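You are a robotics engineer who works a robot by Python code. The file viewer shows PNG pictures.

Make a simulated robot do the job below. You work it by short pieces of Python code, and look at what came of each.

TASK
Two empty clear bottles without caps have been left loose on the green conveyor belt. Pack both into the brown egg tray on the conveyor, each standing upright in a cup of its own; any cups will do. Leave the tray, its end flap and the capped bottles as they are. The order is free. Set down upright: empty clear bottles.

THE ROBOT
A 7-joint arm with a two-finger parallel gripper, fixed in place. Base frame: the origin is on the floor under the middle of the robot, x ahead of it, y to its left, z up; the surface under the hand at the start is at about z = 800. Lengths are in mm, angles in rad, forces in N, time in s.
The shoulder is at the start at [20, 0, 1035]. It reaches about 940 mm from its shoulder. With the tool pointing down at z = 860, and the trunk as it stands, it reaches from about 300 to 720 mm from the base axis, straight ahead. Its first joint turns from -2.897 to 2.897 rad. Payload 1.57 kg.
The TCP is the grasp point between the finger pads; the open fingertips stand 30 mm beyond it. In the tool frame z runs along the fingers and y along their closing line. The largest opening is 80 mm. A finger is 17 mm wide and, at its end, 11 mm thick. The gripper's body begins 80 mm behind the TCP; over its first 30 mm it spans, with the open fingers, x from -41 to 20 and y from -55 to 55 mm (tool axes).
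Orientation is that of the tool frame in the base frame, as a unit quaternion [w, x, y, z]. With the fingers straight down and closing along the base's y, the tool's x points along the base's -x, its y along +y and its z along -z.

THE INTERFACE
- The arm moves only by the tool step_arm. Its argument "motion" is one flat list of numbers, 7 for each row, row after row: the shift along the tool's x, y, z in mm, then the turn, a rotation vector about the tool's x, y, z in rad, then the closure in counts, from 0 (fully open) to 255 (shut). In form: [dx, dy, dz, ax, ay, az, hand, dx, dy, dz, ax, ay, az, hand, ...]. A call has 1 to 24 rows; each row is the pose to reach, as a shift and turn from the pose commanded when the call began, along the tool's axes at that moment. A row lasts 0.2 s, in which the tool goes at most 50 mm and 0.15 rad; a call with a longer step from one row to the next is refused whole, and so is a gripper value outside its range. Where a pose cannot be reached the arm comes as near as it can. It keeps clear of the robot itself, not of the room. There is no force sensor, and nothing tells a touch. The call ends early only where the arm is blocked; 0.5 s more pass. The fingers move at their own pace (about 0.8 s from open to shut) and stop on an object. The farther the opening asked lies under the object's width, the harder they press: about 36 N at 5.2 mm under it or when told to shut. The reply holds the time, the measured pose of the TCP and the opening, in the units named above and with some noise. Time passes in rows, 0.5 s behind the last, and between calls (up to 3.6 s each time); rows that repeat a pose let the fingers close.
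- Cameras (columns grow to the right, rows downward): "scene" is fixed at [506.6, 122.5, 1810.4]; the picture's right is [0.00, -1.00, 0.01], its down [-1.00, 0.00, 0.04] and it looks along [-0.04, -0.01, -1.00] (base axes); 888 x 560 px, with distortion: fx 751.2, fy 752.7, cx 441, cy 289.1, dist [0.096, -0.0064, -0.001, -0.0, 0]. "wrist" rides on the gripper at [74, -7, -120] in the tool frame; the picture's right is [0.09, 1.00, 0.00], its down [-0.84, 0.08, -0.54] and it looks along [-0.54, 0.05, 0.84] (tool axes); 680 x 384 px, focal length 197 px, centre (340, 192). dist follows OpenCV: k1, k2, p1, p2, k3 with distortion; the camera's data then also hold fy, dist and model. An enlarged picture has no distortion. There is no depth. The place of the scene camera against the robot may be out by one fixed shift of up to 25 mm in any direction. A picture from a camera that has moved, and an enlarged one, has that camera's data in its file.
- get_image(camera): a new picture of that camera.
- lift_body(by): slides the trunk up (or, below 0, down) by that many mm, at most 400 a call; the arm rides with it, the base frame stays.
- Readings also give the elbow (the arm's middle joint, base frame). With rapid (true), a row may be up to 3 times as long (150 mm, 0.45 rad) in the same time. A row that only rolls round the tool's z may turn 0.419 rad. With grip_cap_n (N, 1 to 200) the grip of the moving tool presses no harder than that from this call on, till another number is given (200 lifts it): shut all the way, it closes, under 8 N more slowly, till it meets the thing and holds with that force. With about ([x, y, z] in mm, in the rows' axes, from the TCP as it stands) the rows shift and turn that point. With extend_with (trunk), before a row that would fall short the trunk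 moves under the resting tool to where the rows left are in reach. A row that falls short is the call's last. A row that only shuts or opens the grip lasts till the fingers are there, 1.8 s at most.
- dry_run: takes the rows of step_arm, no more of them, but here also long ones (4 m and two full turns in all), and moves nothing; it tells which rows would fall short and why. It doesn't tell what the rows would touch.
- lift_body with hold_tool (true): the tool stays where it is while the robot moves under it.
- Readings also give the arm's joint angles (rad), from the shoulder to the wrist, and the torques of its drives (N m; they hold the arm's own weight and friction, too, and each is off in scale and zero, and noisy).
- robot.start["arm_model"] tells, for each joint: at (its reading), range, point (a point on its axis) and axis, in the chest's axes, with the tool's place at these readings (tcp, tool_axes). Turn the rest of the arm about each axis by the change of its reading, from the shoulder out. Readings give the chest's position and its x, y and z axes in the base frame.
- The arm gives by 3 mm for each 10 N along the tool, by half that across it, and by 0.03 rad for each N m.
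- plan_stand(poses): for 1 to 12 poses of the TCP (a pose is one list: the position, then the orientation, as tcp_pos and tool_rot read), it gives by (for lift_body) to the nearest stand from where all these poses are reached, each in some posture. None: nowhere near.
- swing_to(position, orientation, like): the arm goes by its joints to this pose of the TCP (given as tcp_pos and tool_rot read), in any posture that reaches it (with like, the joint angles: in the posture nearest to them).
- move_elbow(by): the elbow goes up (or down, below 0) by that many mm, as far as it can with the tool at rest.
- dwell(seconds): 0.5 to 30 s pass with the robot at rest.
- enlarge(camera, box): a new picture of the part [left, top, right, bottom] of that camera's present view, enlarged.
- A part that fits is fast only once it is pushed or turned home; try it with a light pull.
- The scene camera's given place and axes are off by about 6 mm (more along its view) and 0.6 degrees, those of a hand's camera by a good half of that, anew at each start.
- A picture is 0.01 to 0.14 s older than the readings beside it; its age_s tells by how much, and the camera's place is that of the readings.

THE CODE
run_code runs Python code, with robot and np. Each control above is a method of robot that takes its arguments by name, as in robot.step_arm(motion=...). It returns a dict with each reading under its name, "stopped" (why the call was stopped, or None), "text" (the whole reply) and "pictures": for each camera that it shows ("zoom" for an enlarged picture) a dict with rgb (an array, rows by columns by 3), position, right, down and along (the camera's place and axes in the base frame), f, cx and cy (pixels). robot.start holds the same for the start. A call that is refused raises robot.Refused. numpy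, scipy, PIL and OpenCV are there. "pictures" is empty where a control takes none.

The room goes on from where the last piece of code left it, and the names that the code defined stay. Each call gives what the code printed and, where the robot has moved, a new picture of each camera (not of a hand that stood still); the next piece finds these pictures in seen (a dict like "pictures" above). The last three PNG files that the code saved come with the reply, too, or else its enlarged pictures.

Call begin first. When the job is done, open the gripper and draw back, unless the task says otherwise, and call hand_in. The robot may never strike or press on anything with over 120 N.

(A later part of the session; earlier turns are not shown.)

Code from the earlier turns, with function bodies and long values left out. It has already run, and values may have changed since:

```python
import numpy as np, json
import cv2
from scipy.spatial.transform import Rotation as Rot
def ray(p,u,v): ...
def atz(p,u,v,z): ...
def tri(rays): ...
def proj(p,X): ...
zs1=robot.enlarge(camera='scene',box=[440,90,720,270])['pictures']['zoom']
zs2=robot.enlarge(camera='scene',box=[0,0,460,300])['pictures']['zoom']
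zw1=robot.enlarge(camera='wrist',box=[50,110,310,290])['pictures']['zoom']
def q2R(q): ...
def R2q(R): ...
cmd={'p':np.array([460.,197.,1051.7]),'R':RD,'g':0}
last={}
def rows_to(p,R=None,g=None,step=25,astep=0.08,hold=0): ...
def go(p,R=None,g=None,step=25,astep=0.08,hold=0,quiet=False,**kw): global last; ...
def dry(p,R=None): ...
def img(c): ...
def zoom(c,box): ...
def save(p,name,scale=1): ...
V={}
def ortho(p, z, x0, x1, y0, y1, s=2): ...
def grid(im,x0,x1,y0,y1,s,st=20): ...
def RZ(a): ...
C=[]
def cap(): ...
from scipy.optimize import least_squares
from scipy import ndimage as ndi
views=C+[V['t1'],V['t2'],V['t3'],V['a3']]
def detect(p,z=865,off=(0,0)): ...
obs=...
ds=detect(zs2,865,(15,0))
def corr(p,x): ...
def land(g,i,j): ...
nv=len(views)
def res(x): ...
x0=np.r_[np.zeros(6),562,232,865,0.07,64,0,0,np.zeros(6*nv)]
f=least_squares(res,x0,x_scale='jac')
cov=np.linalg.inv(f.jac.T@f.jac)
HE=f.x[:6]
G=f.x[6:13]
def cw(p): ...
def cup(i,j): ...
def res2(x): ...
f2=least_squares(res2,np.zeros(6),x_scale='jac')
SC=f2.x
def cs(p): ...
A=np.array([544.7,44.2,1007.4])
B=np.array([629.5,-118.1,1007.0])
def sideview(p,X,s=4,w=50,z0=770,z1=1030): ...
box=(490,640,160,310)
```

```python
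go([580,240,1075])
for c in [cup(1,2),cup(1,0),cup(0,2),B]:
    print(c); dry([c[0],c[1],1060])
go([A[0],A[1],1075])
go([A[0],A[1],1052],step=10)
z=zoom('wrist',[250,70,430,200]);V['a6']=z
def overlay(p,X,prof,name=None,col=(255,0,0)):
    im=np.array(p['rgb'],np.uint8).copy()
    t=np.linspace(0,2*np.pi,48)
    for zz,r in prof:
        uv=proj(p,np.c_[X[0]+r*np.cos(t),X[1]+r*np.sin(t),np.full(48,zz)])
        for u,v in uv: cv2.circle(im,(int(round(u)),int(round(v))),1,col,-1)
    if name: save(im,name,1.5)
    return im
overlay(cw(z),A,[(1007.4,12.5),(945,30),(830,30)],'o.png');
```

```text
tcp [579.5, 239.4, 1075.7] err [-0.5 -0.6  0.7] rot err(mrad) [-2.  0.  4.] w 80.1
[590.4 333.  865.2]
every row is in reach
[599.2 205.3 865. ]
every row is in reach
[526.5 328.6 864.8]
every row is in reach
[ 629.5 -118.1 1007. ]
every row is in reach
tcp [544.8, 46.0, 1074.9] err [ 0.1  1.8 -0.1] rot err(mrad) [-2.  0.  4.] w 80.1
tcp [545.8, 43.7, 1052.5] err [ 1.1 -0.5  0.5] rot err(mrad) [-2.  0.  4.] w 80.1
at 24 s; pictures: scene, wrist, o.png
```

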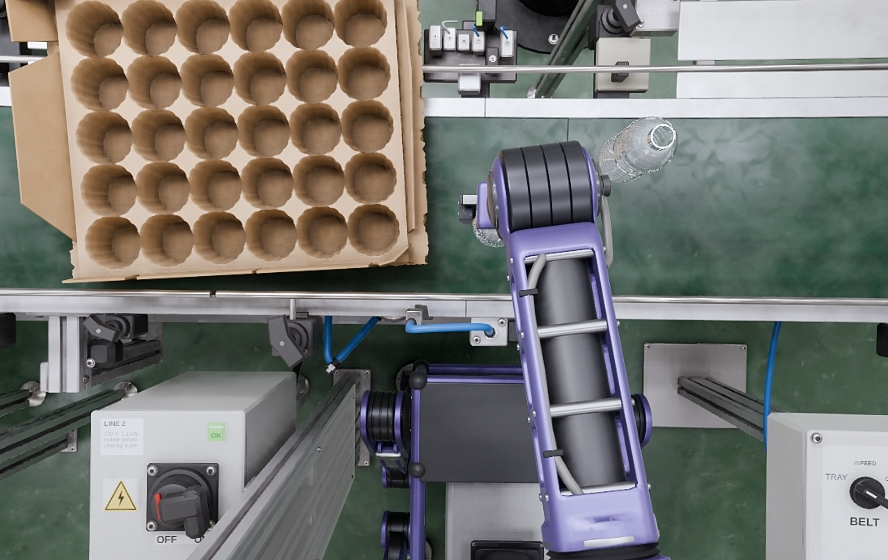

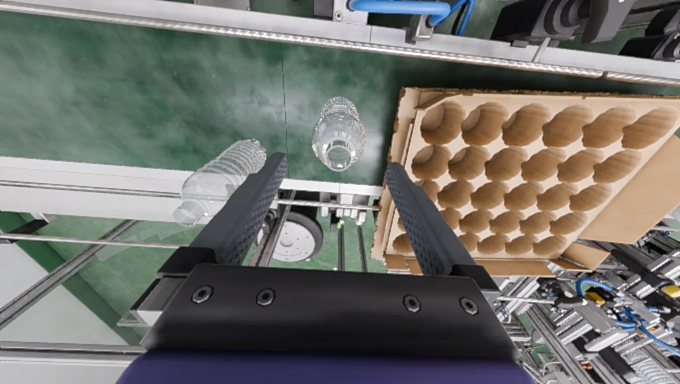

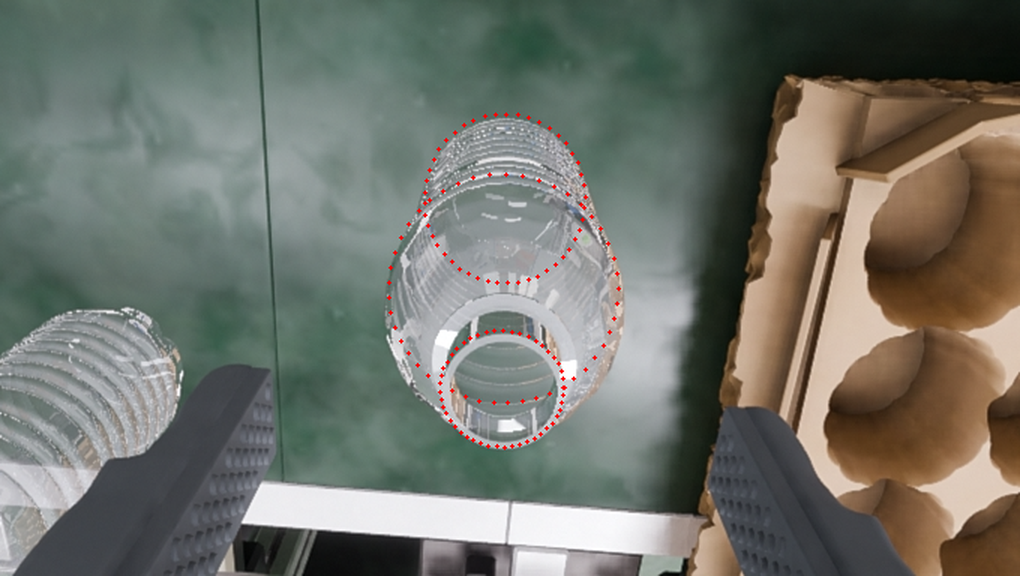

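```python
go([A[0],A[1],995],step=10)
z=zoom('wrist',[220,90,460,260]);overlay(cw(z),A,[(1007.4,12.5),(945,30),(830,30)],'o1.png')
go([A[0],A[1],948],step=8,hold=1)
z=zoom('wrist',[180,100,500,300]);V['a7']=z;overlay(cw(z),A,[(1007.4,12.5),(945,30),(830,30)],'o2.png');print(last['text'])
```

```text
tcp [545.8, 44.7, 994.7] err [ 1.1  0.5 -0.3] rot err(mrad) [-2.  0.  4.] w 80.1
tcp [545.0, 44.2, 947.9] err [ 0.3  0.  -0.1] rot err(mrad) [-2.  0.  4.] w 80.1
clock: 27.3
tcp_pos: [545.0, 44.2, 947.9]
tool_rot: [0.0, -0.002, 1.0, -0.001]
width: 80.1
joint angles: [0.012, 0.531, 0.133, 1.606, -0.084, 1.012, 0.143]
joint torques: [0.01, -13.08, 0.56, -7.01, -0.04, -0.17, 0.0]
elbow: [231.8, 2.2, 1326.4]
joints allow a turn about the tool's z of: [3.665, -3.84]
trunk travel left (down, up): [-50.0, 65.0]
chest position: [0.7, 1.1, 1037.0]
chest axes: [[1.0, 0.0, 0.0], [0.0, 1.0, 0.0], [0.0, 0.0, 1.0]]
at 27 s; pictures: scene, wrist, o1.png, o2.png
```

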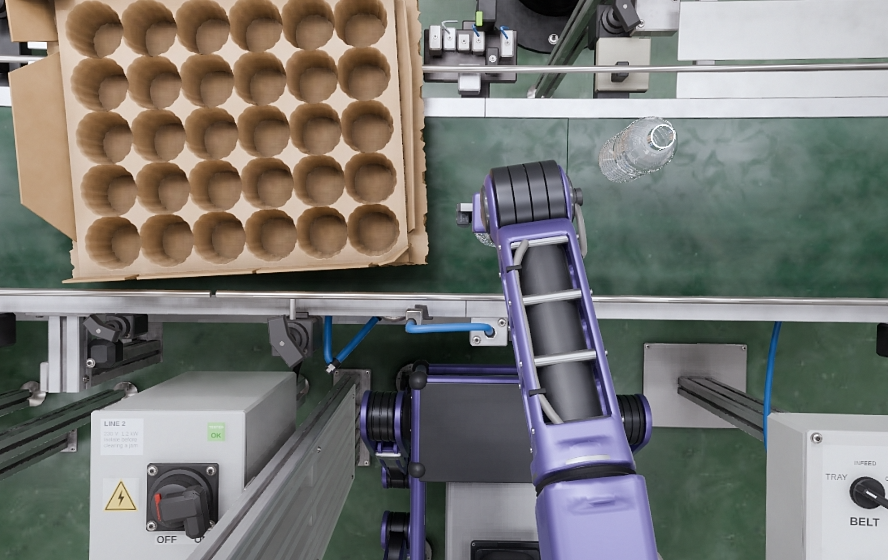

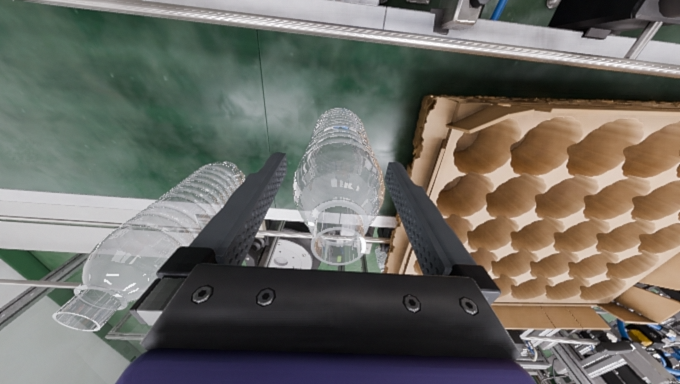

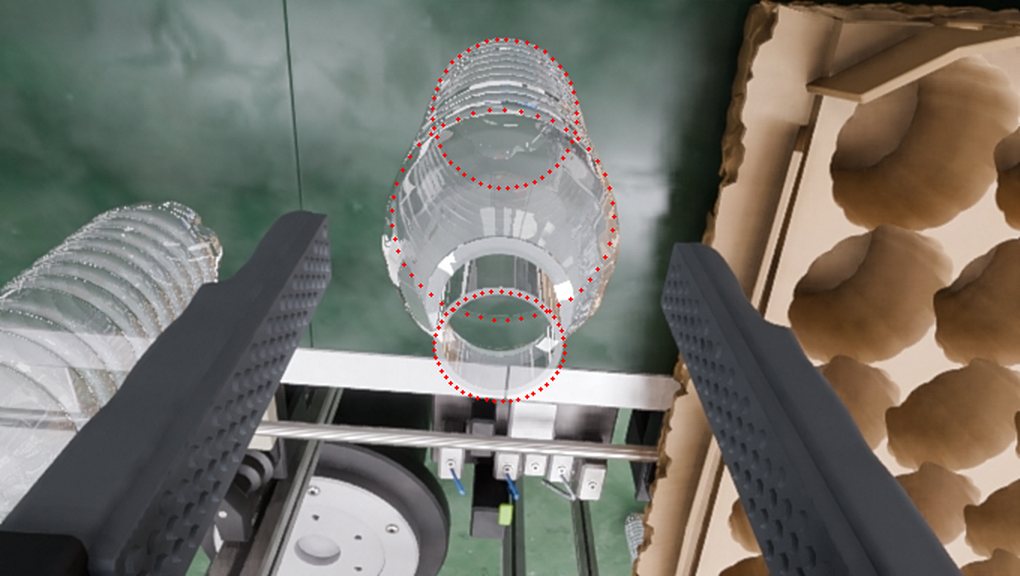

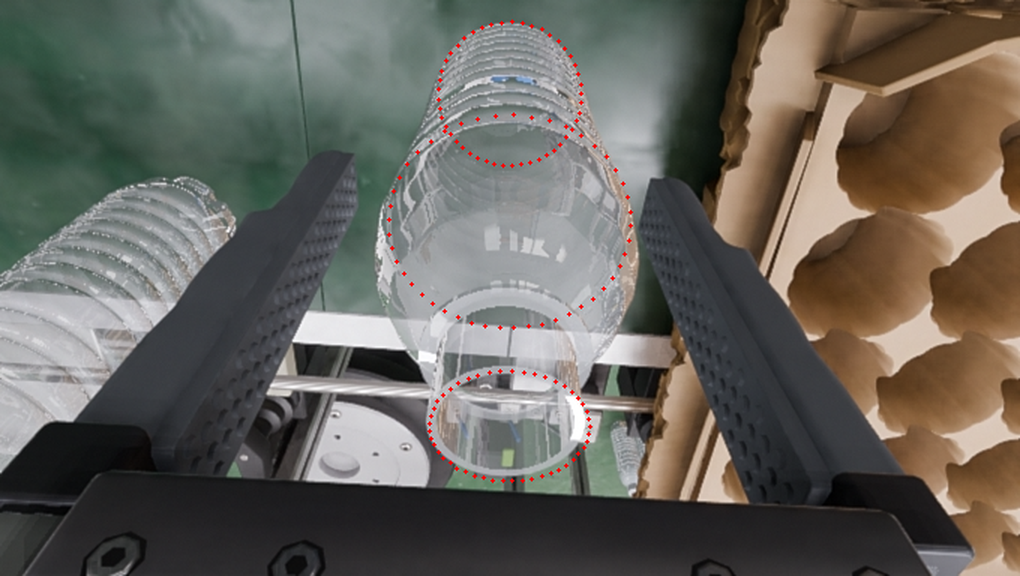

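```python
p=cw(V['a7']); T=np.array(last['tcp_pos']);R=q2R(last['tool_rot'])
for uv in [(355/1.5,154/1.5),(650/1.5,180/1.5)]:
    X=atz(p,*uv,T[2]-30); print('tip in tool',R.inv().apply(X-T))
r=go(cmd['p'],g=255,hold=5,grip_cap_n=6)
z=zoom('wrist',[180,100,500,300]);V['a8']=z;overlay(cw(z),A,[(1007.4,12.5),(945,30),(830,30)],'o2.png');print(last['text'])
```

```text
tip in tool [  6.4 -43.8  30.1]
tip in tool [ 6.1 40.2 29.9]
tcp [545.0, 44.2, 948.1] err [0.3 0.  0.1] rot err(mrad) [-2.  0.  4.] w 58.8
clock: 30.3
tcp_pos: [545.0, 44.2, 948.1]
tool_rot: [0.0, -0.002, 1.0, -0.001]
width: 58.8
joint angles: [0.012, 0.531, 0.133, 1.606, -0.082, 1.012, 0.143]
joint torques: [-0.42, -12.67, 1.03, -7.27, -0.08, -0.17, -0.01]
elbow: [231.8, 2.2, 1326.4]
joints allow a turn about the tool's z of: [3.665, -3.84]
trunk travel left (down, up): [-50.0, 65.0]
chest position: [0.7, 1.1, 1037.0]
chest axes: [[1.0, 0.0, 0.0], [0.0, 1.0, 0.0], [0.0, 0.0, 1.0]]
at 30 s; pictures: scene, wrist, o2.png
```

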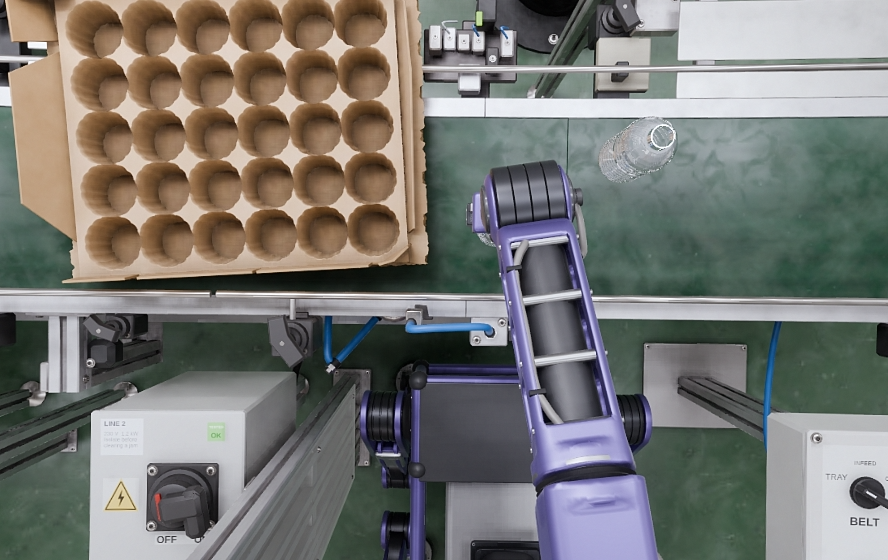

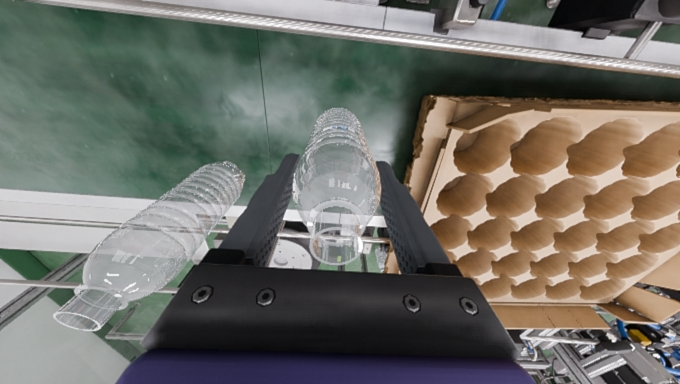

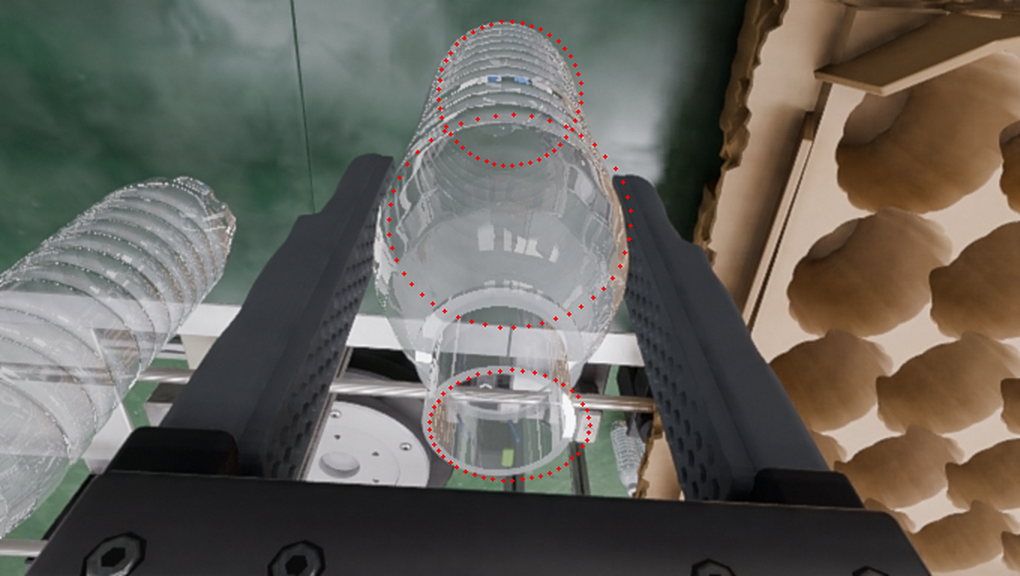

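```python
go([A[0],A[1],968],step=5)
go([A[0],A[1],1055],step=15,hold=1)
def held(name,off=(0,-1.5),dz=0):
    z=zoom('wrist',[210,80,470,280]); T=np.array(last['tcp_pos'])
    d=T[2]-948+dz
    im=overlay(cw(z),T[:2]+off,[(1007.4+d,12.5),(945+d,30),(830+d,30)])
    if name: save(im,name,1.5)
    return z,im
held('o2.png');
```

```text
tcp [546.0, 44.5, 967.6] err [ 1.3  0.3 -0.4] rot err(mrad) [-2.  0.  4.] w 58.8
tcp [543.6, 44.0, 1054.3] err [-1.1 -0.2 -0.7] rot err(mrad) [-2.  0.  4.] w 58.8
at 33 s; pictures: scene, wrist, o2.png
```

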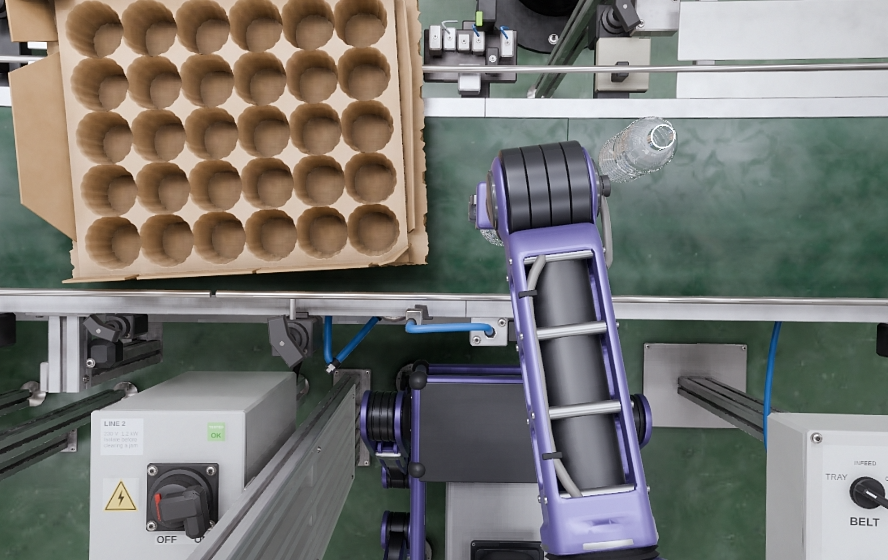

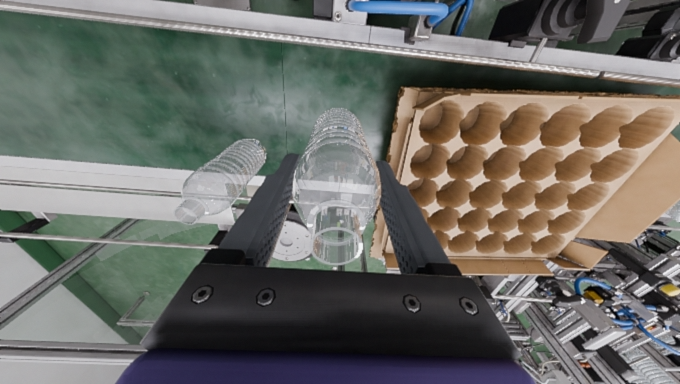

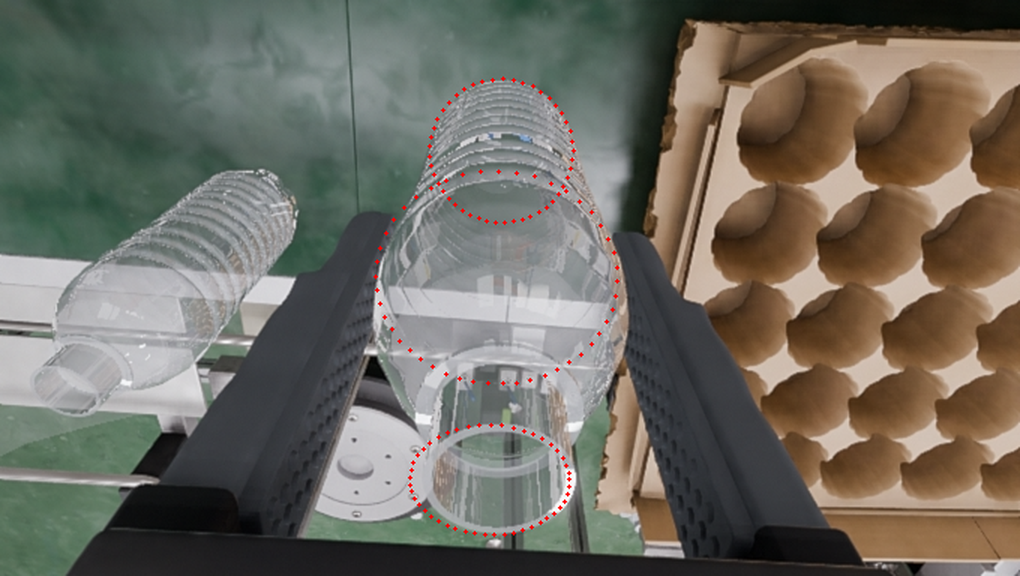

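```python
c1=cup(1,2)
go([A[0],A[1],1065])
go([c1[0],c1[1]+1,1065],step=20,hold=1)
go([c1[0],c1[1]+1,1028],step=8,hold=1)
def cups_on(im,z,col=(0,0,255)):
    t=np.linspace(0,2*np.pi,40)
    for i in range(3):
        for j in range(5):
            c=cup(i,j)
            for u,v in proj(cw(z),np.c_[c[0]+32*np.cos(t),c[1]+32*np.sin(t),np.full(40,c[2])]): cv2.circle(im,(int(round(u)),int(round(v))),1,col,-1)
    return im
z,im=held(None,off=(0,-1)); save(cups_on(im,z),'o2.png',1.5); 
z=zoom('wrist',[280,80,400,160]); save(z,'o1.png',1.5); print(last['text'])
d=detect(cw(zoom('wrist',[200,40,480,200])),865,(3,4)); print([(ij,np.round(v[1][:2]-land(G,*ij)[:2],1).tolist(),int(v[2])) for ij,v in d.items()])
```

```text
tcp [544.7, 44.5, 1065.4] err [0.  0.3 0.4] rot err(mrad) [-2.  0.  4.] w 58.8
tcp [589.7, 333.8, 1065.4] err [-0.7 -0.2  0.4] rot err(mrad) [-2.  0.  4.] w 58.8
tcp [589.1, 334.1, 1026.5] err [-1.3  0.1 -1.5] rot err(mrad) [-2.  0.  4.] w 58.8
clock: 38.6
tcp_pos: [589.1, 334.1, 1026.5]
tool_rot: [0.0, -0.002, 1.0, -0.001]
width: 58.8
joint angles: [-0.476, 0.937, 0.166, 0.654, -0.136, 1.56, 0.572]
joint torques: [0.26, -17.94, 0.69, -7.67, -0.02, -0.14, -0.05]
elbow: [293.9, 147.7, 1219.6]
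joints allow a turn about the tool's z of: [2.618, -3.665]
trunk travel left (down, up): [-50.0, 65.0]
chest position: [0.6, 1.1, 1037.0]
chest axes: [[1.0, 0.0, 0.0001], [0.0, 1.0, 0.0], [-0.0001, 0.0, 1.0]]
[((0, 0), [-1.1, 0.1], 555), ((0, 3), [-1.1, -0.1], 552), ((1, 4), [-1.1, 0.0], 549)]
at 39 s; pictures: scene, wrist, o2.png, o1.png
```

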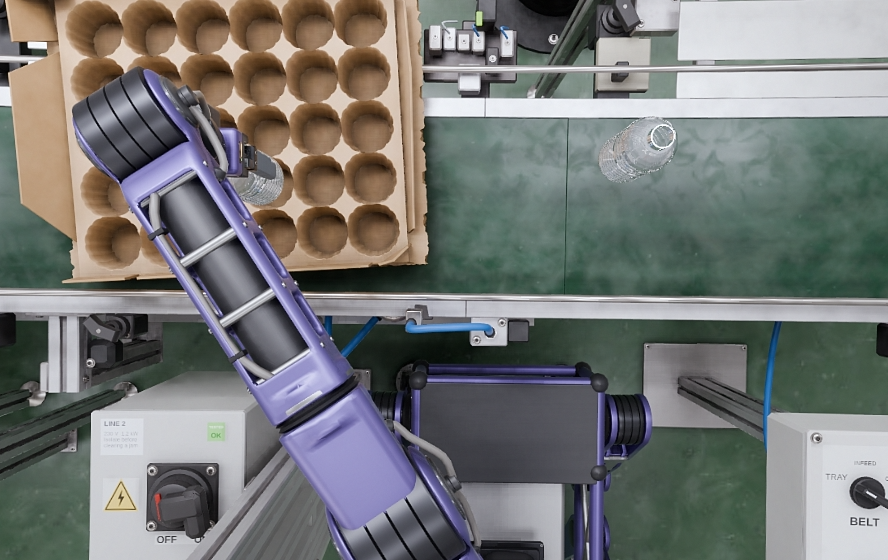

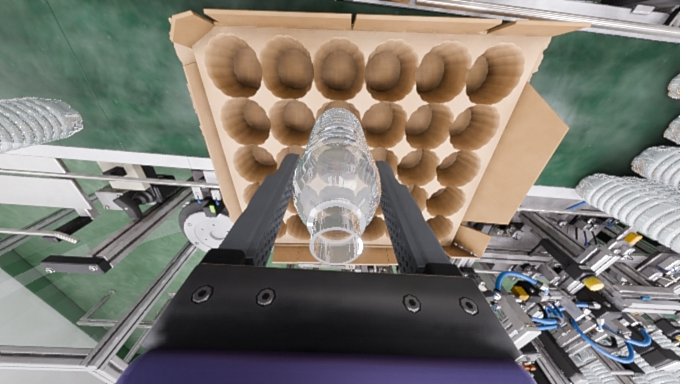

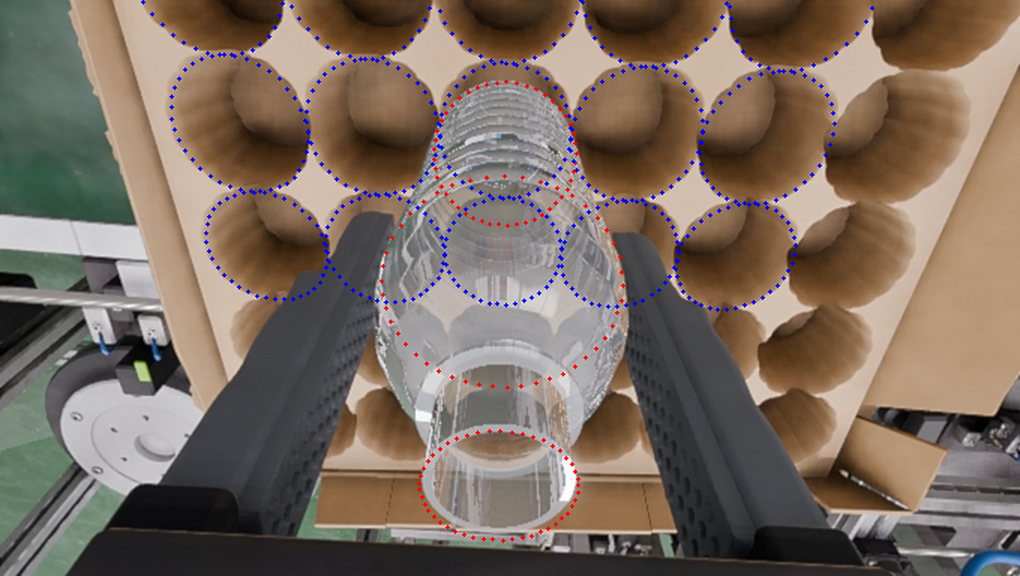

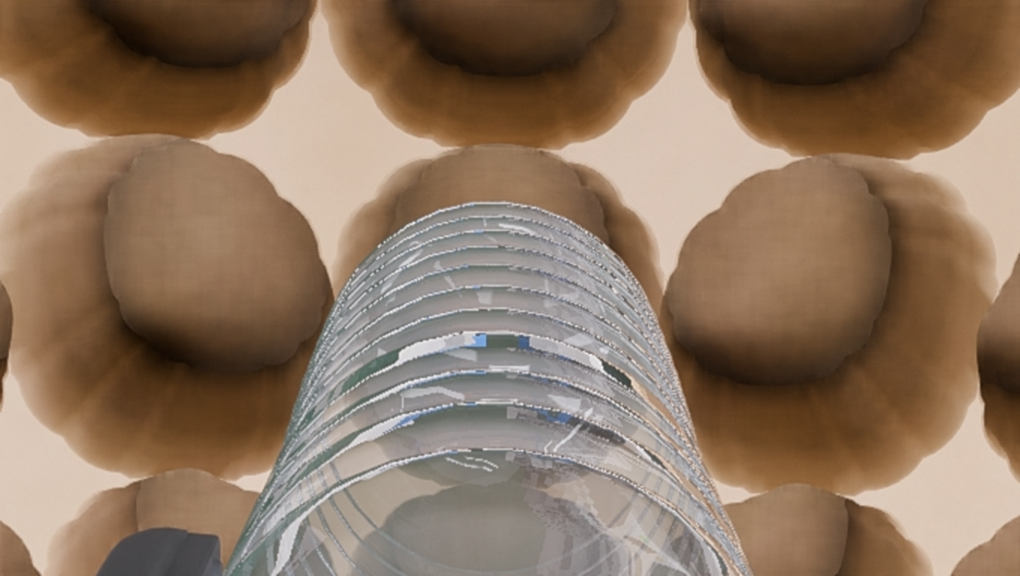

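```python
def stepdown(xy,zs,name='o.png'):
    ims=[]
    for zz in zs:
        r=go([xy[0],xy[1],zz],step=4,hold=1,quiet=True)
        print(zz,r['tcp_pos'],r['tool_rot'],r['width'],r['joint torques'])
        z=zoom('wrist',[250,95,430,275]); ims.append(z['rgb'][:,190:490])
        if r['stopped']: break
    save(np.hstack(ims),name)
xy=[c1[0]+0.3,c1[1]+0.7]
stepdown(xy,[1010,998,988,980])
```

```text
1010 [590.1, 334.5, 1008.8] [0.0, -0.002, 1.0, -0.001] 58.8 [-0.33, -16.83, 1.18, -8.01, -0.05, -0.16, -0.01]
998 [588.8, 333.1, 998.1] [0.0, -0.002, 1.0, -0.001] 58.8 [0.17, -17.3, 0.64, -7.78, -0.02, -0.16, 0.09]
988 [591.1, 332.6, 987.6] [0.0, -0.002, 1.0, -0.001] 58.8 [-0.26, -16.88, 0.66, -8.46, -0.12, -0.13, 0.07]
980 [591.9, 333.8, 980.1] [0.0, -0.002, 1.0, -0.001] 58.8 [-0.29, -17.74, 0.69, -7.76, -0.08, -0.17, -0.03]
at 43 s; pictures: scene, wrist, o.png
```

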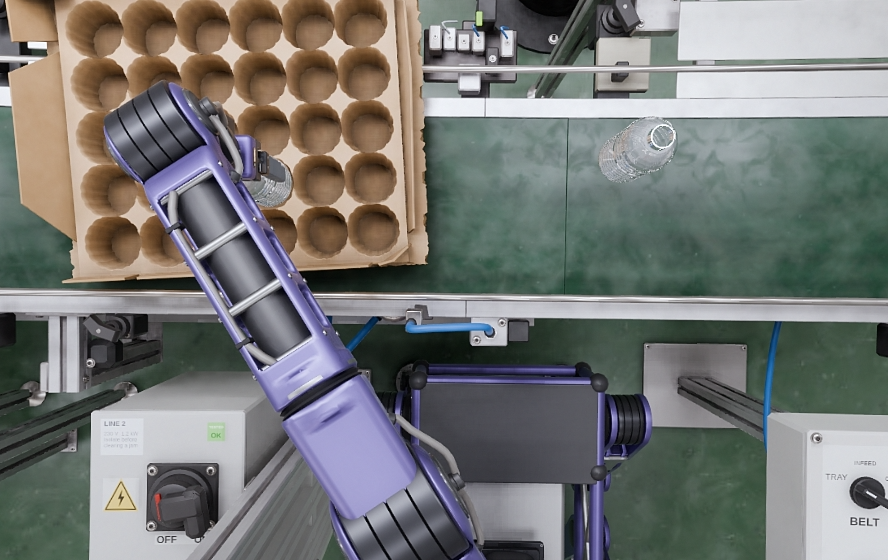

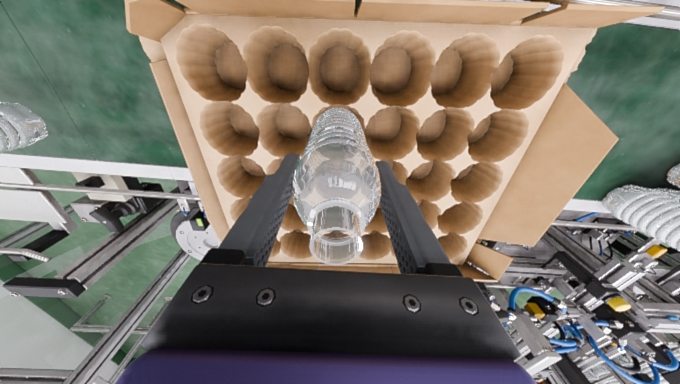

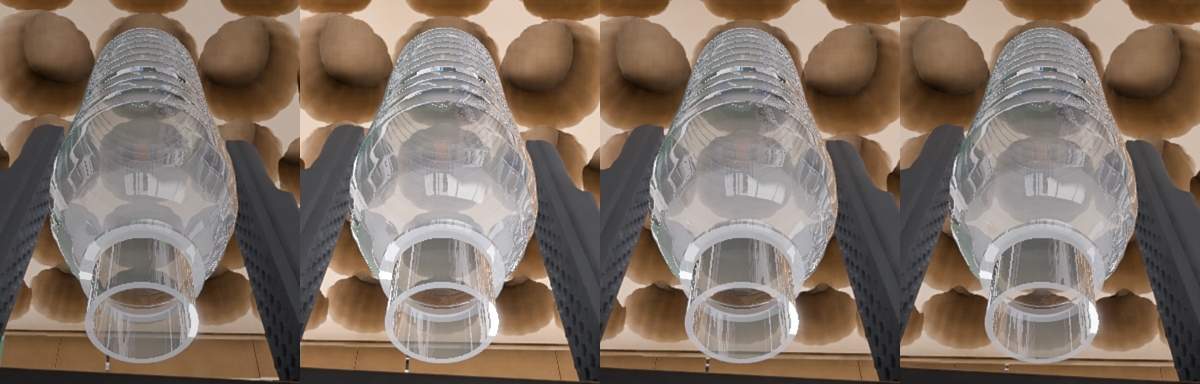

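```python
xy=[c1[0]-0.7,c1[1]+0.7]
stepdown(xy,[975,970,966,962])
```

```text
975 [590.0, 332.7, 974.6] [0.0, -0.002, 1.0, -0.001] 58.8 [-0.11, -17.48, 1.09, -7.91, -0.08, -0.16, 0.09]
970 [591.3, 334.1, 970.7] [0.0, -0.002, 1.0, -0.001] 58.8 [-0.21, -17.47, 0.71, -7.64, -0.02, -0.19, -0.01]
966 [588.7, 332.9, 966.5] [0.0, -0.002, 1.0, -0.001] 58.8 [0.05, -17.29, 0.46, -7.8, -0.05, -0.09, 0.0]
962 [590.1, 332.4, 962.4] [0.0, -0.002, 1.0, -0.001] 58.8 [-0.19, -16.97, 0.96, -7.93, -0.06, -0.2, 0.03]
at 46 s; pictures: scene, wrist, o.png
```

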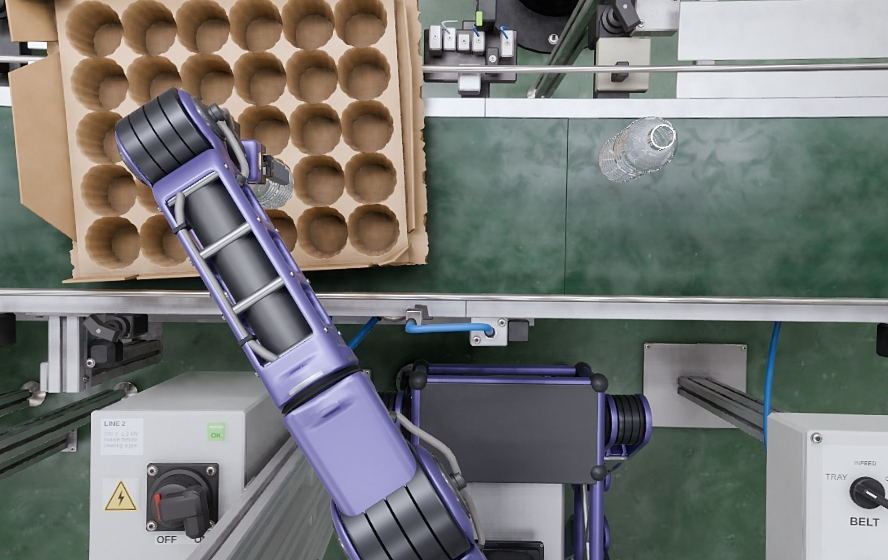

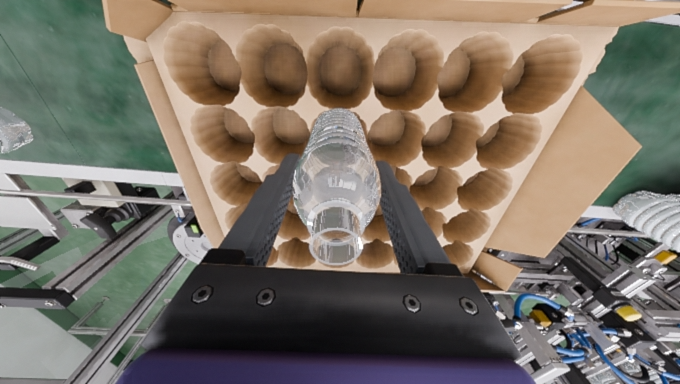

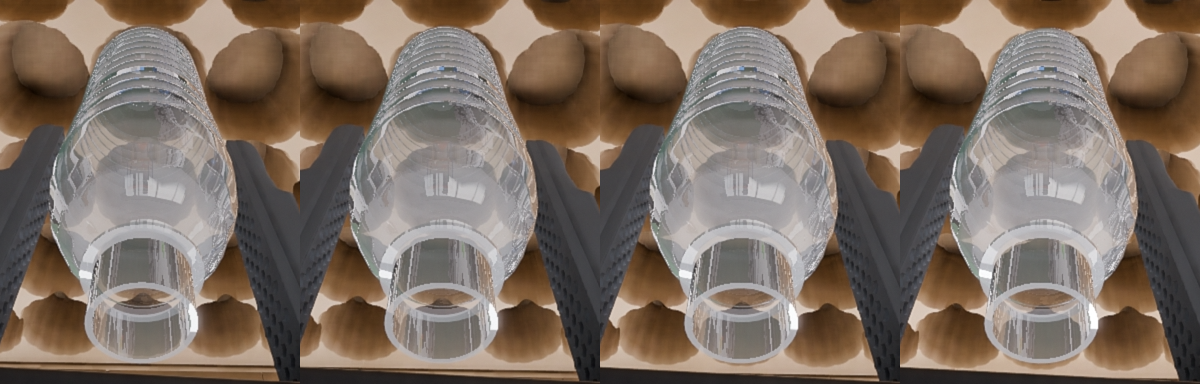

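```python
xy=[c1[0]-0.5,c1[1]+0.7]
stepdown(xy,[959,956.5,954])
```

```text
959 [588.6, 333.3, 959.6] [0.0, -0.002, 1.0, -0.001] 58.8 [-0.26, -16.99, 0.82, -7.99, -0.11, -0.18, 0.0]
956.5 [590.6, 334.3, 956.0] [0.0, -0.002, 1.0, -0.001] 58.8 [0.05, -17.58, 1.1, -7.86, -0.07, -0.2, 0.06]
954 [590.4, 334.8, 954.0] [0.0, -0.002, 1.0, -0.001] 58.8 [-0.47, -17.1, 0.6, -8.53, 0.03, -0.14, -0.02]
at 47 s; pictures: scene, wrist, o.png
```

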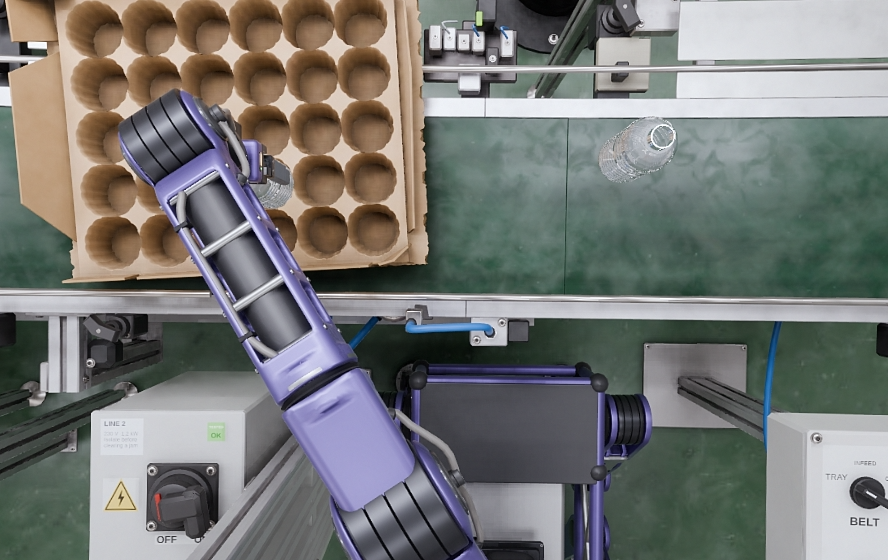

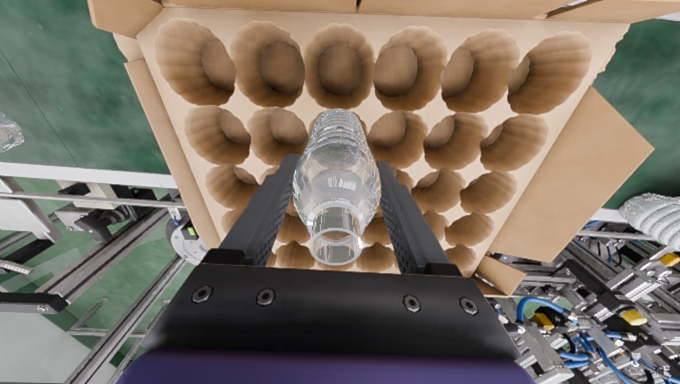

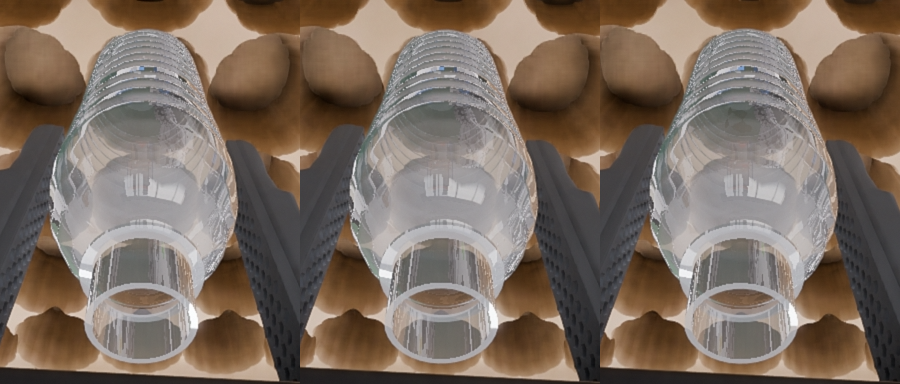

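```python
stepdown(xy,[952,950])
```

```text
952 [590.3, 334.7, 953.7] [0.0, -0.002, 1.0, -0.001] 58.8 [-0.03, -15.83, 1.09, -6.26, -0.1, -0.21, 0.04]
950 [590.7, 333.6, 952.7] [0.001, -0.002, 1.0, -0.001] 58.8 [-0.54, -15.33, 0.6, -6.79, -0.13, -0.17, -0.01]
at 48 s; pictures: scene, wrist, o.png
```

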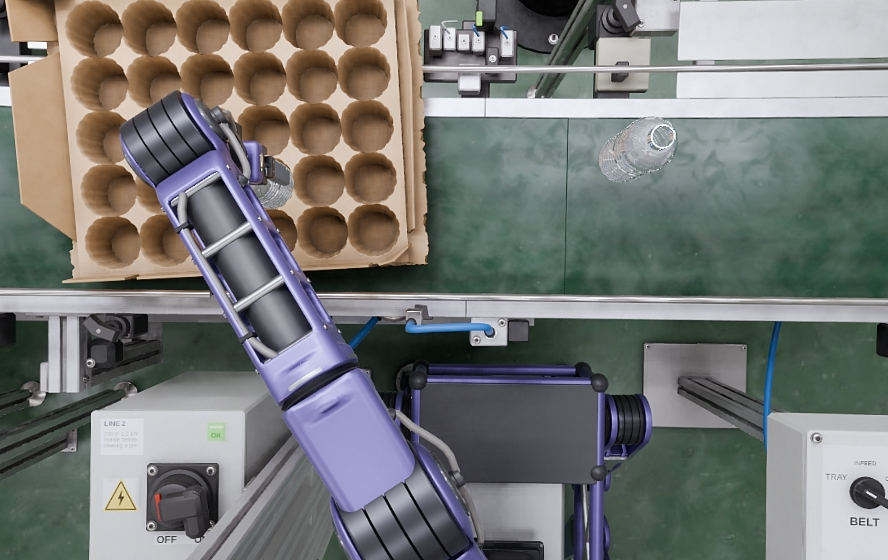

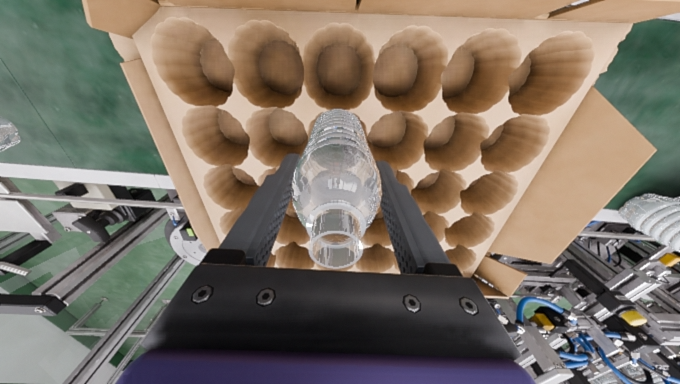

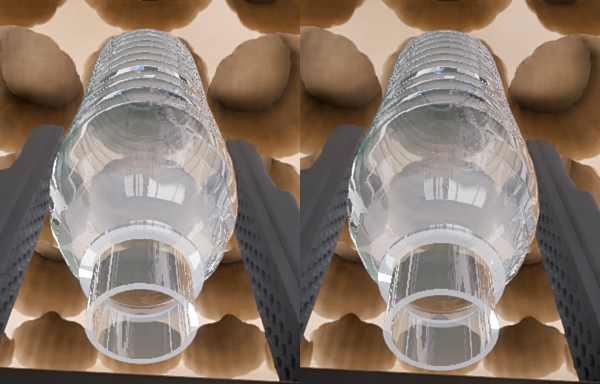

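```python
go([xy[0],xy[1],952.5],hold=1)
go(cmd['p'],g=0,hold=3)
z=zoom('wrist',[210,80,470,280]); save(overlay(cw(z),c1,[(1013,12.5),(951,30),(865,30)]),'o1.png',1.5)
print(last['width'])
if last['width']>78:
    go([xy[0],xy[1],1010],step=8)
    go([xy[0],xy[1],1075],step=15,hold=1)
    z=zoom('wrist',[250,70,430,200]); save(overlay(cw(z),c1,[(1013,12.5),(951,30),(865,30)]),'o2.png',1.5)
```

```text
tcp [589.9, 333.0, 952.0] err [ 0.  -0.7 -0.5] rot err(mrad) [-2.  0.  4.] w 59.0
tcp [589.9, 333.0, 952.0] err [ 0.  -0.7 -0.5] rot err(mrad) [-2.  0.  4.] w 79.9
79.9
tcp [589.4, 333.9, 1008.8] err [-0.5  0.2 -1.2] rot err(mrad) [-2.  0.  4.] w 79.9
tcp [590.2, 332.9, 1073.8] err [ 0.3 -0.8 -1.2] rot err(mrad) [-2.  0.  4.] w 79.9
at 53 s; pictures: scene, wrist, o1.png, o2.png
```

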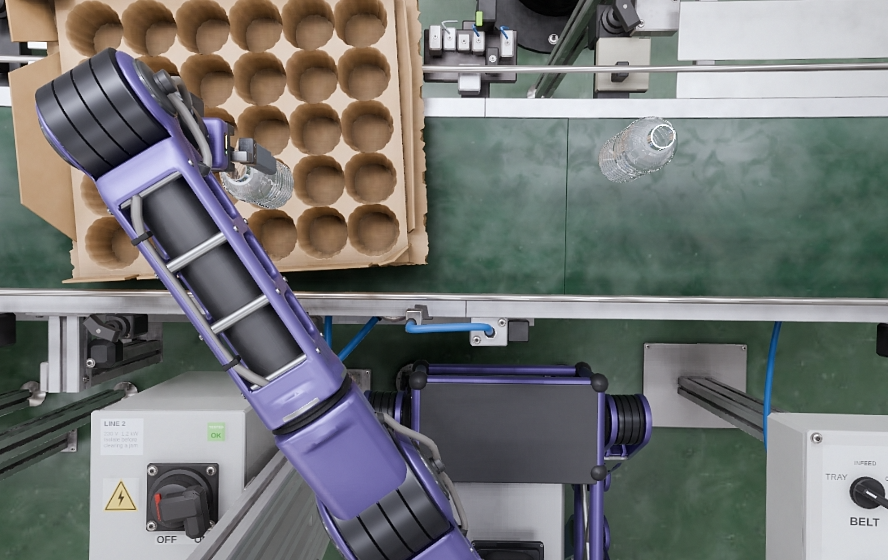

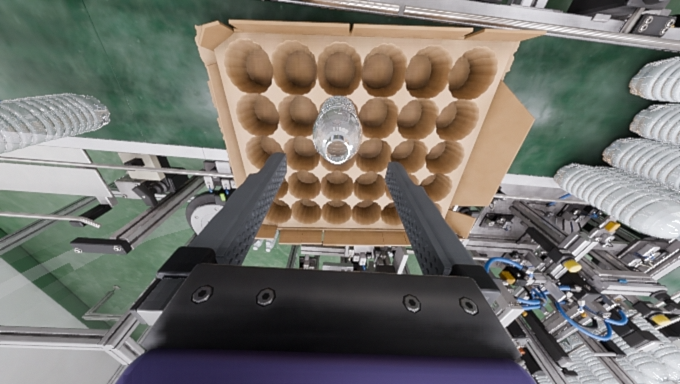

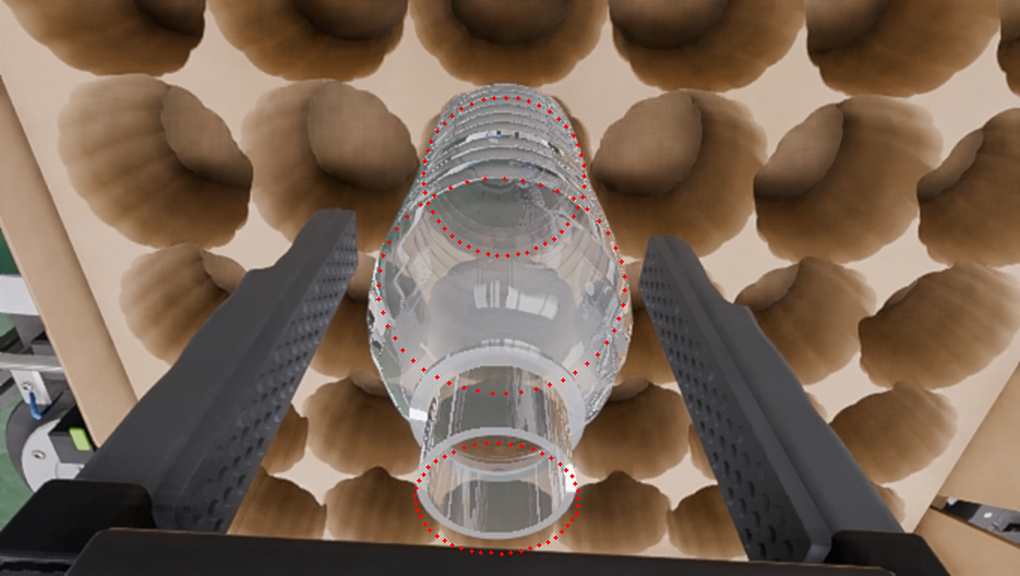

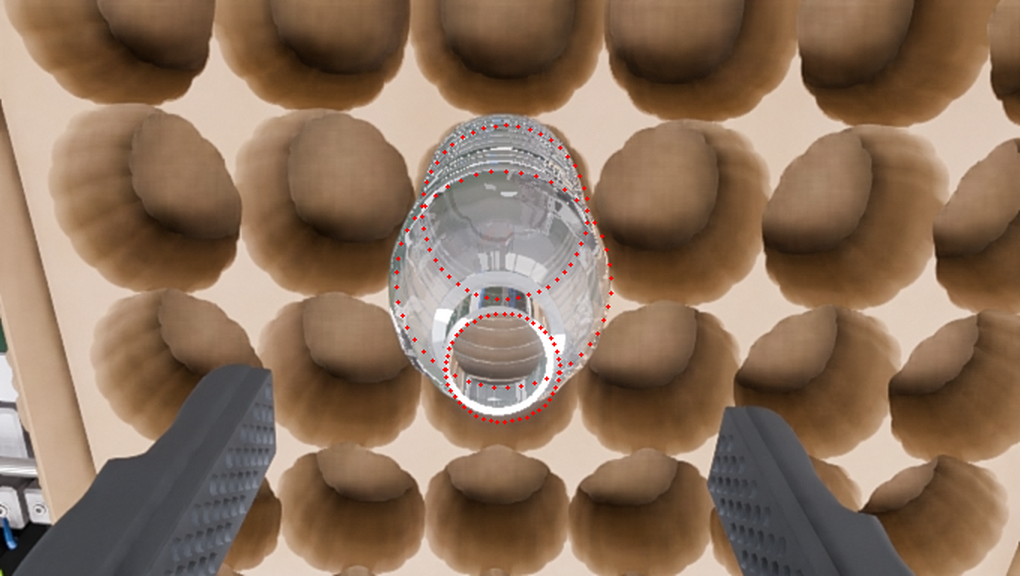

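```python
go([590,250,1080])
go([B[0],B[1]+1,1080])
go([B[0],B[1]+1,1052],step=10,hold=1)
z=zoom('wrist',[250,70,430,200]);V['b6']=z
overlay(cw(z),B,[(1007.2,12.5),(945,30),(830,30)],'o.png');print(last['text'])
```

```text
tcp [589.8, 250.3, 1079.0] err [-0.2  0.3 -1. ] rot err(mrad) [-2.  0.  4.] w 79.9
tcp [628.6, -117.1, 1080.6] err [-0.9  0.   0.6] rot err(mrad) [ 0. -2.  2.] w 79.9
tcp [628.4, -119.6, 1051.8] err [-1.1 -2.5 -0.2] rot err(mrad) [-2. -2.  2.] w 79.9
clock: 59.0
tcp_pos: [628.4, -119.6, 1051.8]
tool_rot: [0.001, -0.001, 1.0, -0.001]
width: 79.9
joint angles: [0.251, 0.738, 0.122, 0.934, -0.086, 1.473, -0.155]
joint torques: [-0.12, -15.53, 0.29, -7.66, -0.1, -0.16, 0.03]
elbow: [283.8, -63.0, 1276.1]
joints allow a turn about the tool's z of: [3.316, -3.142]
trunk travel left (down, up): [-50.0, 65.0]
chest position: [0.2, -0.1, 1034.5]
chest axes: [[1.0, 0.0, 0.0], [0.0, 1.0, 0.0], [0.0, 0.0, 1.0]]
at 59 s; pictures: scene, wrist, o.png
```

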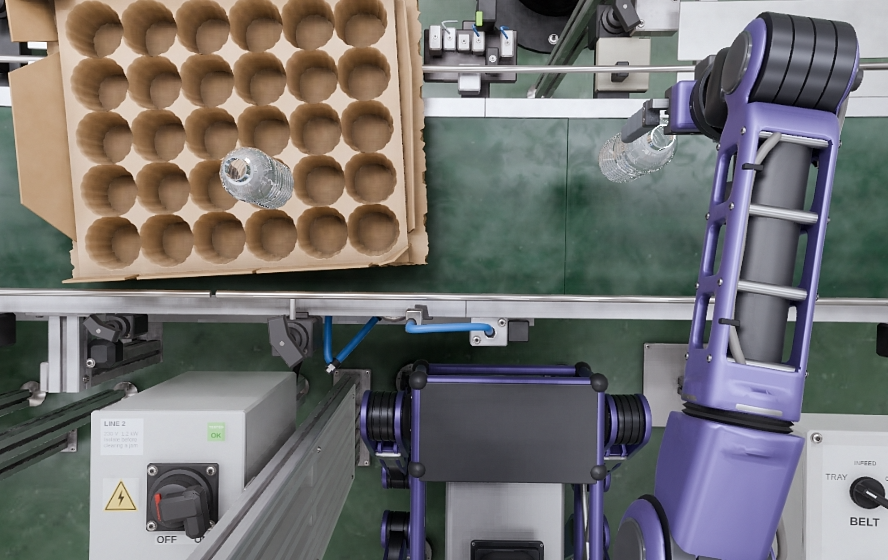

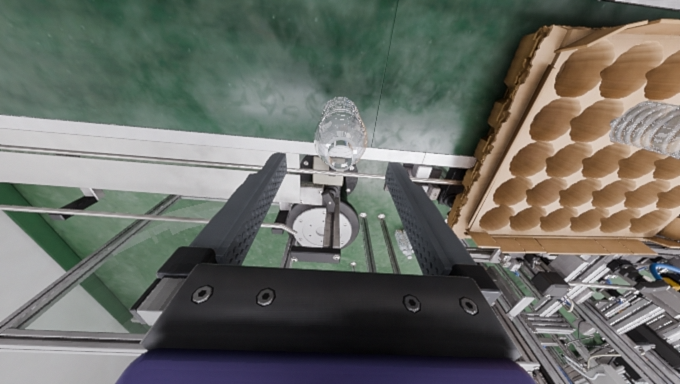

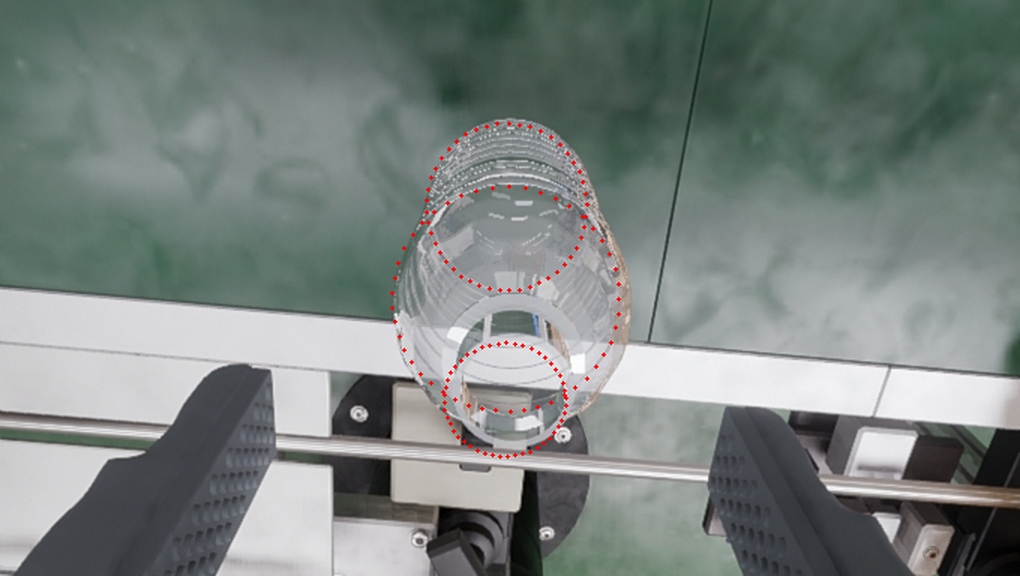

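```python
B2=atz(cw(V['b6']),512/1.5,392/1.5,1007.2); print(B2)
B2=(B2*2+B)/3
g=[B2[0],B2[1]+1.2]
go([*g,995],step=10)
z=zoom('wrist',[220,90,460,260]);overlay(cw(z),B2,[(1007.4,12.5),(945,30),(830,30)],'o1.png')
go([*g,948],step=8,hold=1)
z=zoom('wrist',[180,100,500,300]);V['b7']=z;overlay(cw(z),B2,[(1007.4,12.5),(945,30),(830,30)],'o2.png');print(last['text'])
```

```text
[ 627.3 -116.8 1007.2]
tcp [628.6, -115.6, 995.6] err [0.6 0.4 0.6] rot err(mrad) [-2. -2.  2.] w 79.9
tcp [628.4, -115.0, 947.9] err [ 0.4  1.  -0.1] rot err(mrad) [-2.  0.  2.] w 79.9
clock: 62.4
tcp_pos: [628.4, -115.0, 947.9]
tool_rot: [0.0, -0.001, 1.0, -0.001]
width: 79.9
joint angles: [0.25, 0.787, 0.113, 1.148, -0.087, 1.21, -0.143]
joint torques: [-0.08, -16.24, 1.07, -7.66, -0.07, -0.17, 0.01]
elbow: [293.9, -65.1, 1263.6]
joints allow a turn about the tool's z of: [3.491, -3.142]
trunk travel left (down, up): [-50.0, 65.0]
chest position: [0.2, -0.1, 1034.5]
chest axes: [[1.0, 0.0, 0.0], [0.0, 1.0, 0.0], [0.0, 0.0, 1.0]]
at 62 s; pictures: scene, wrist, o1.png, o2.png
```

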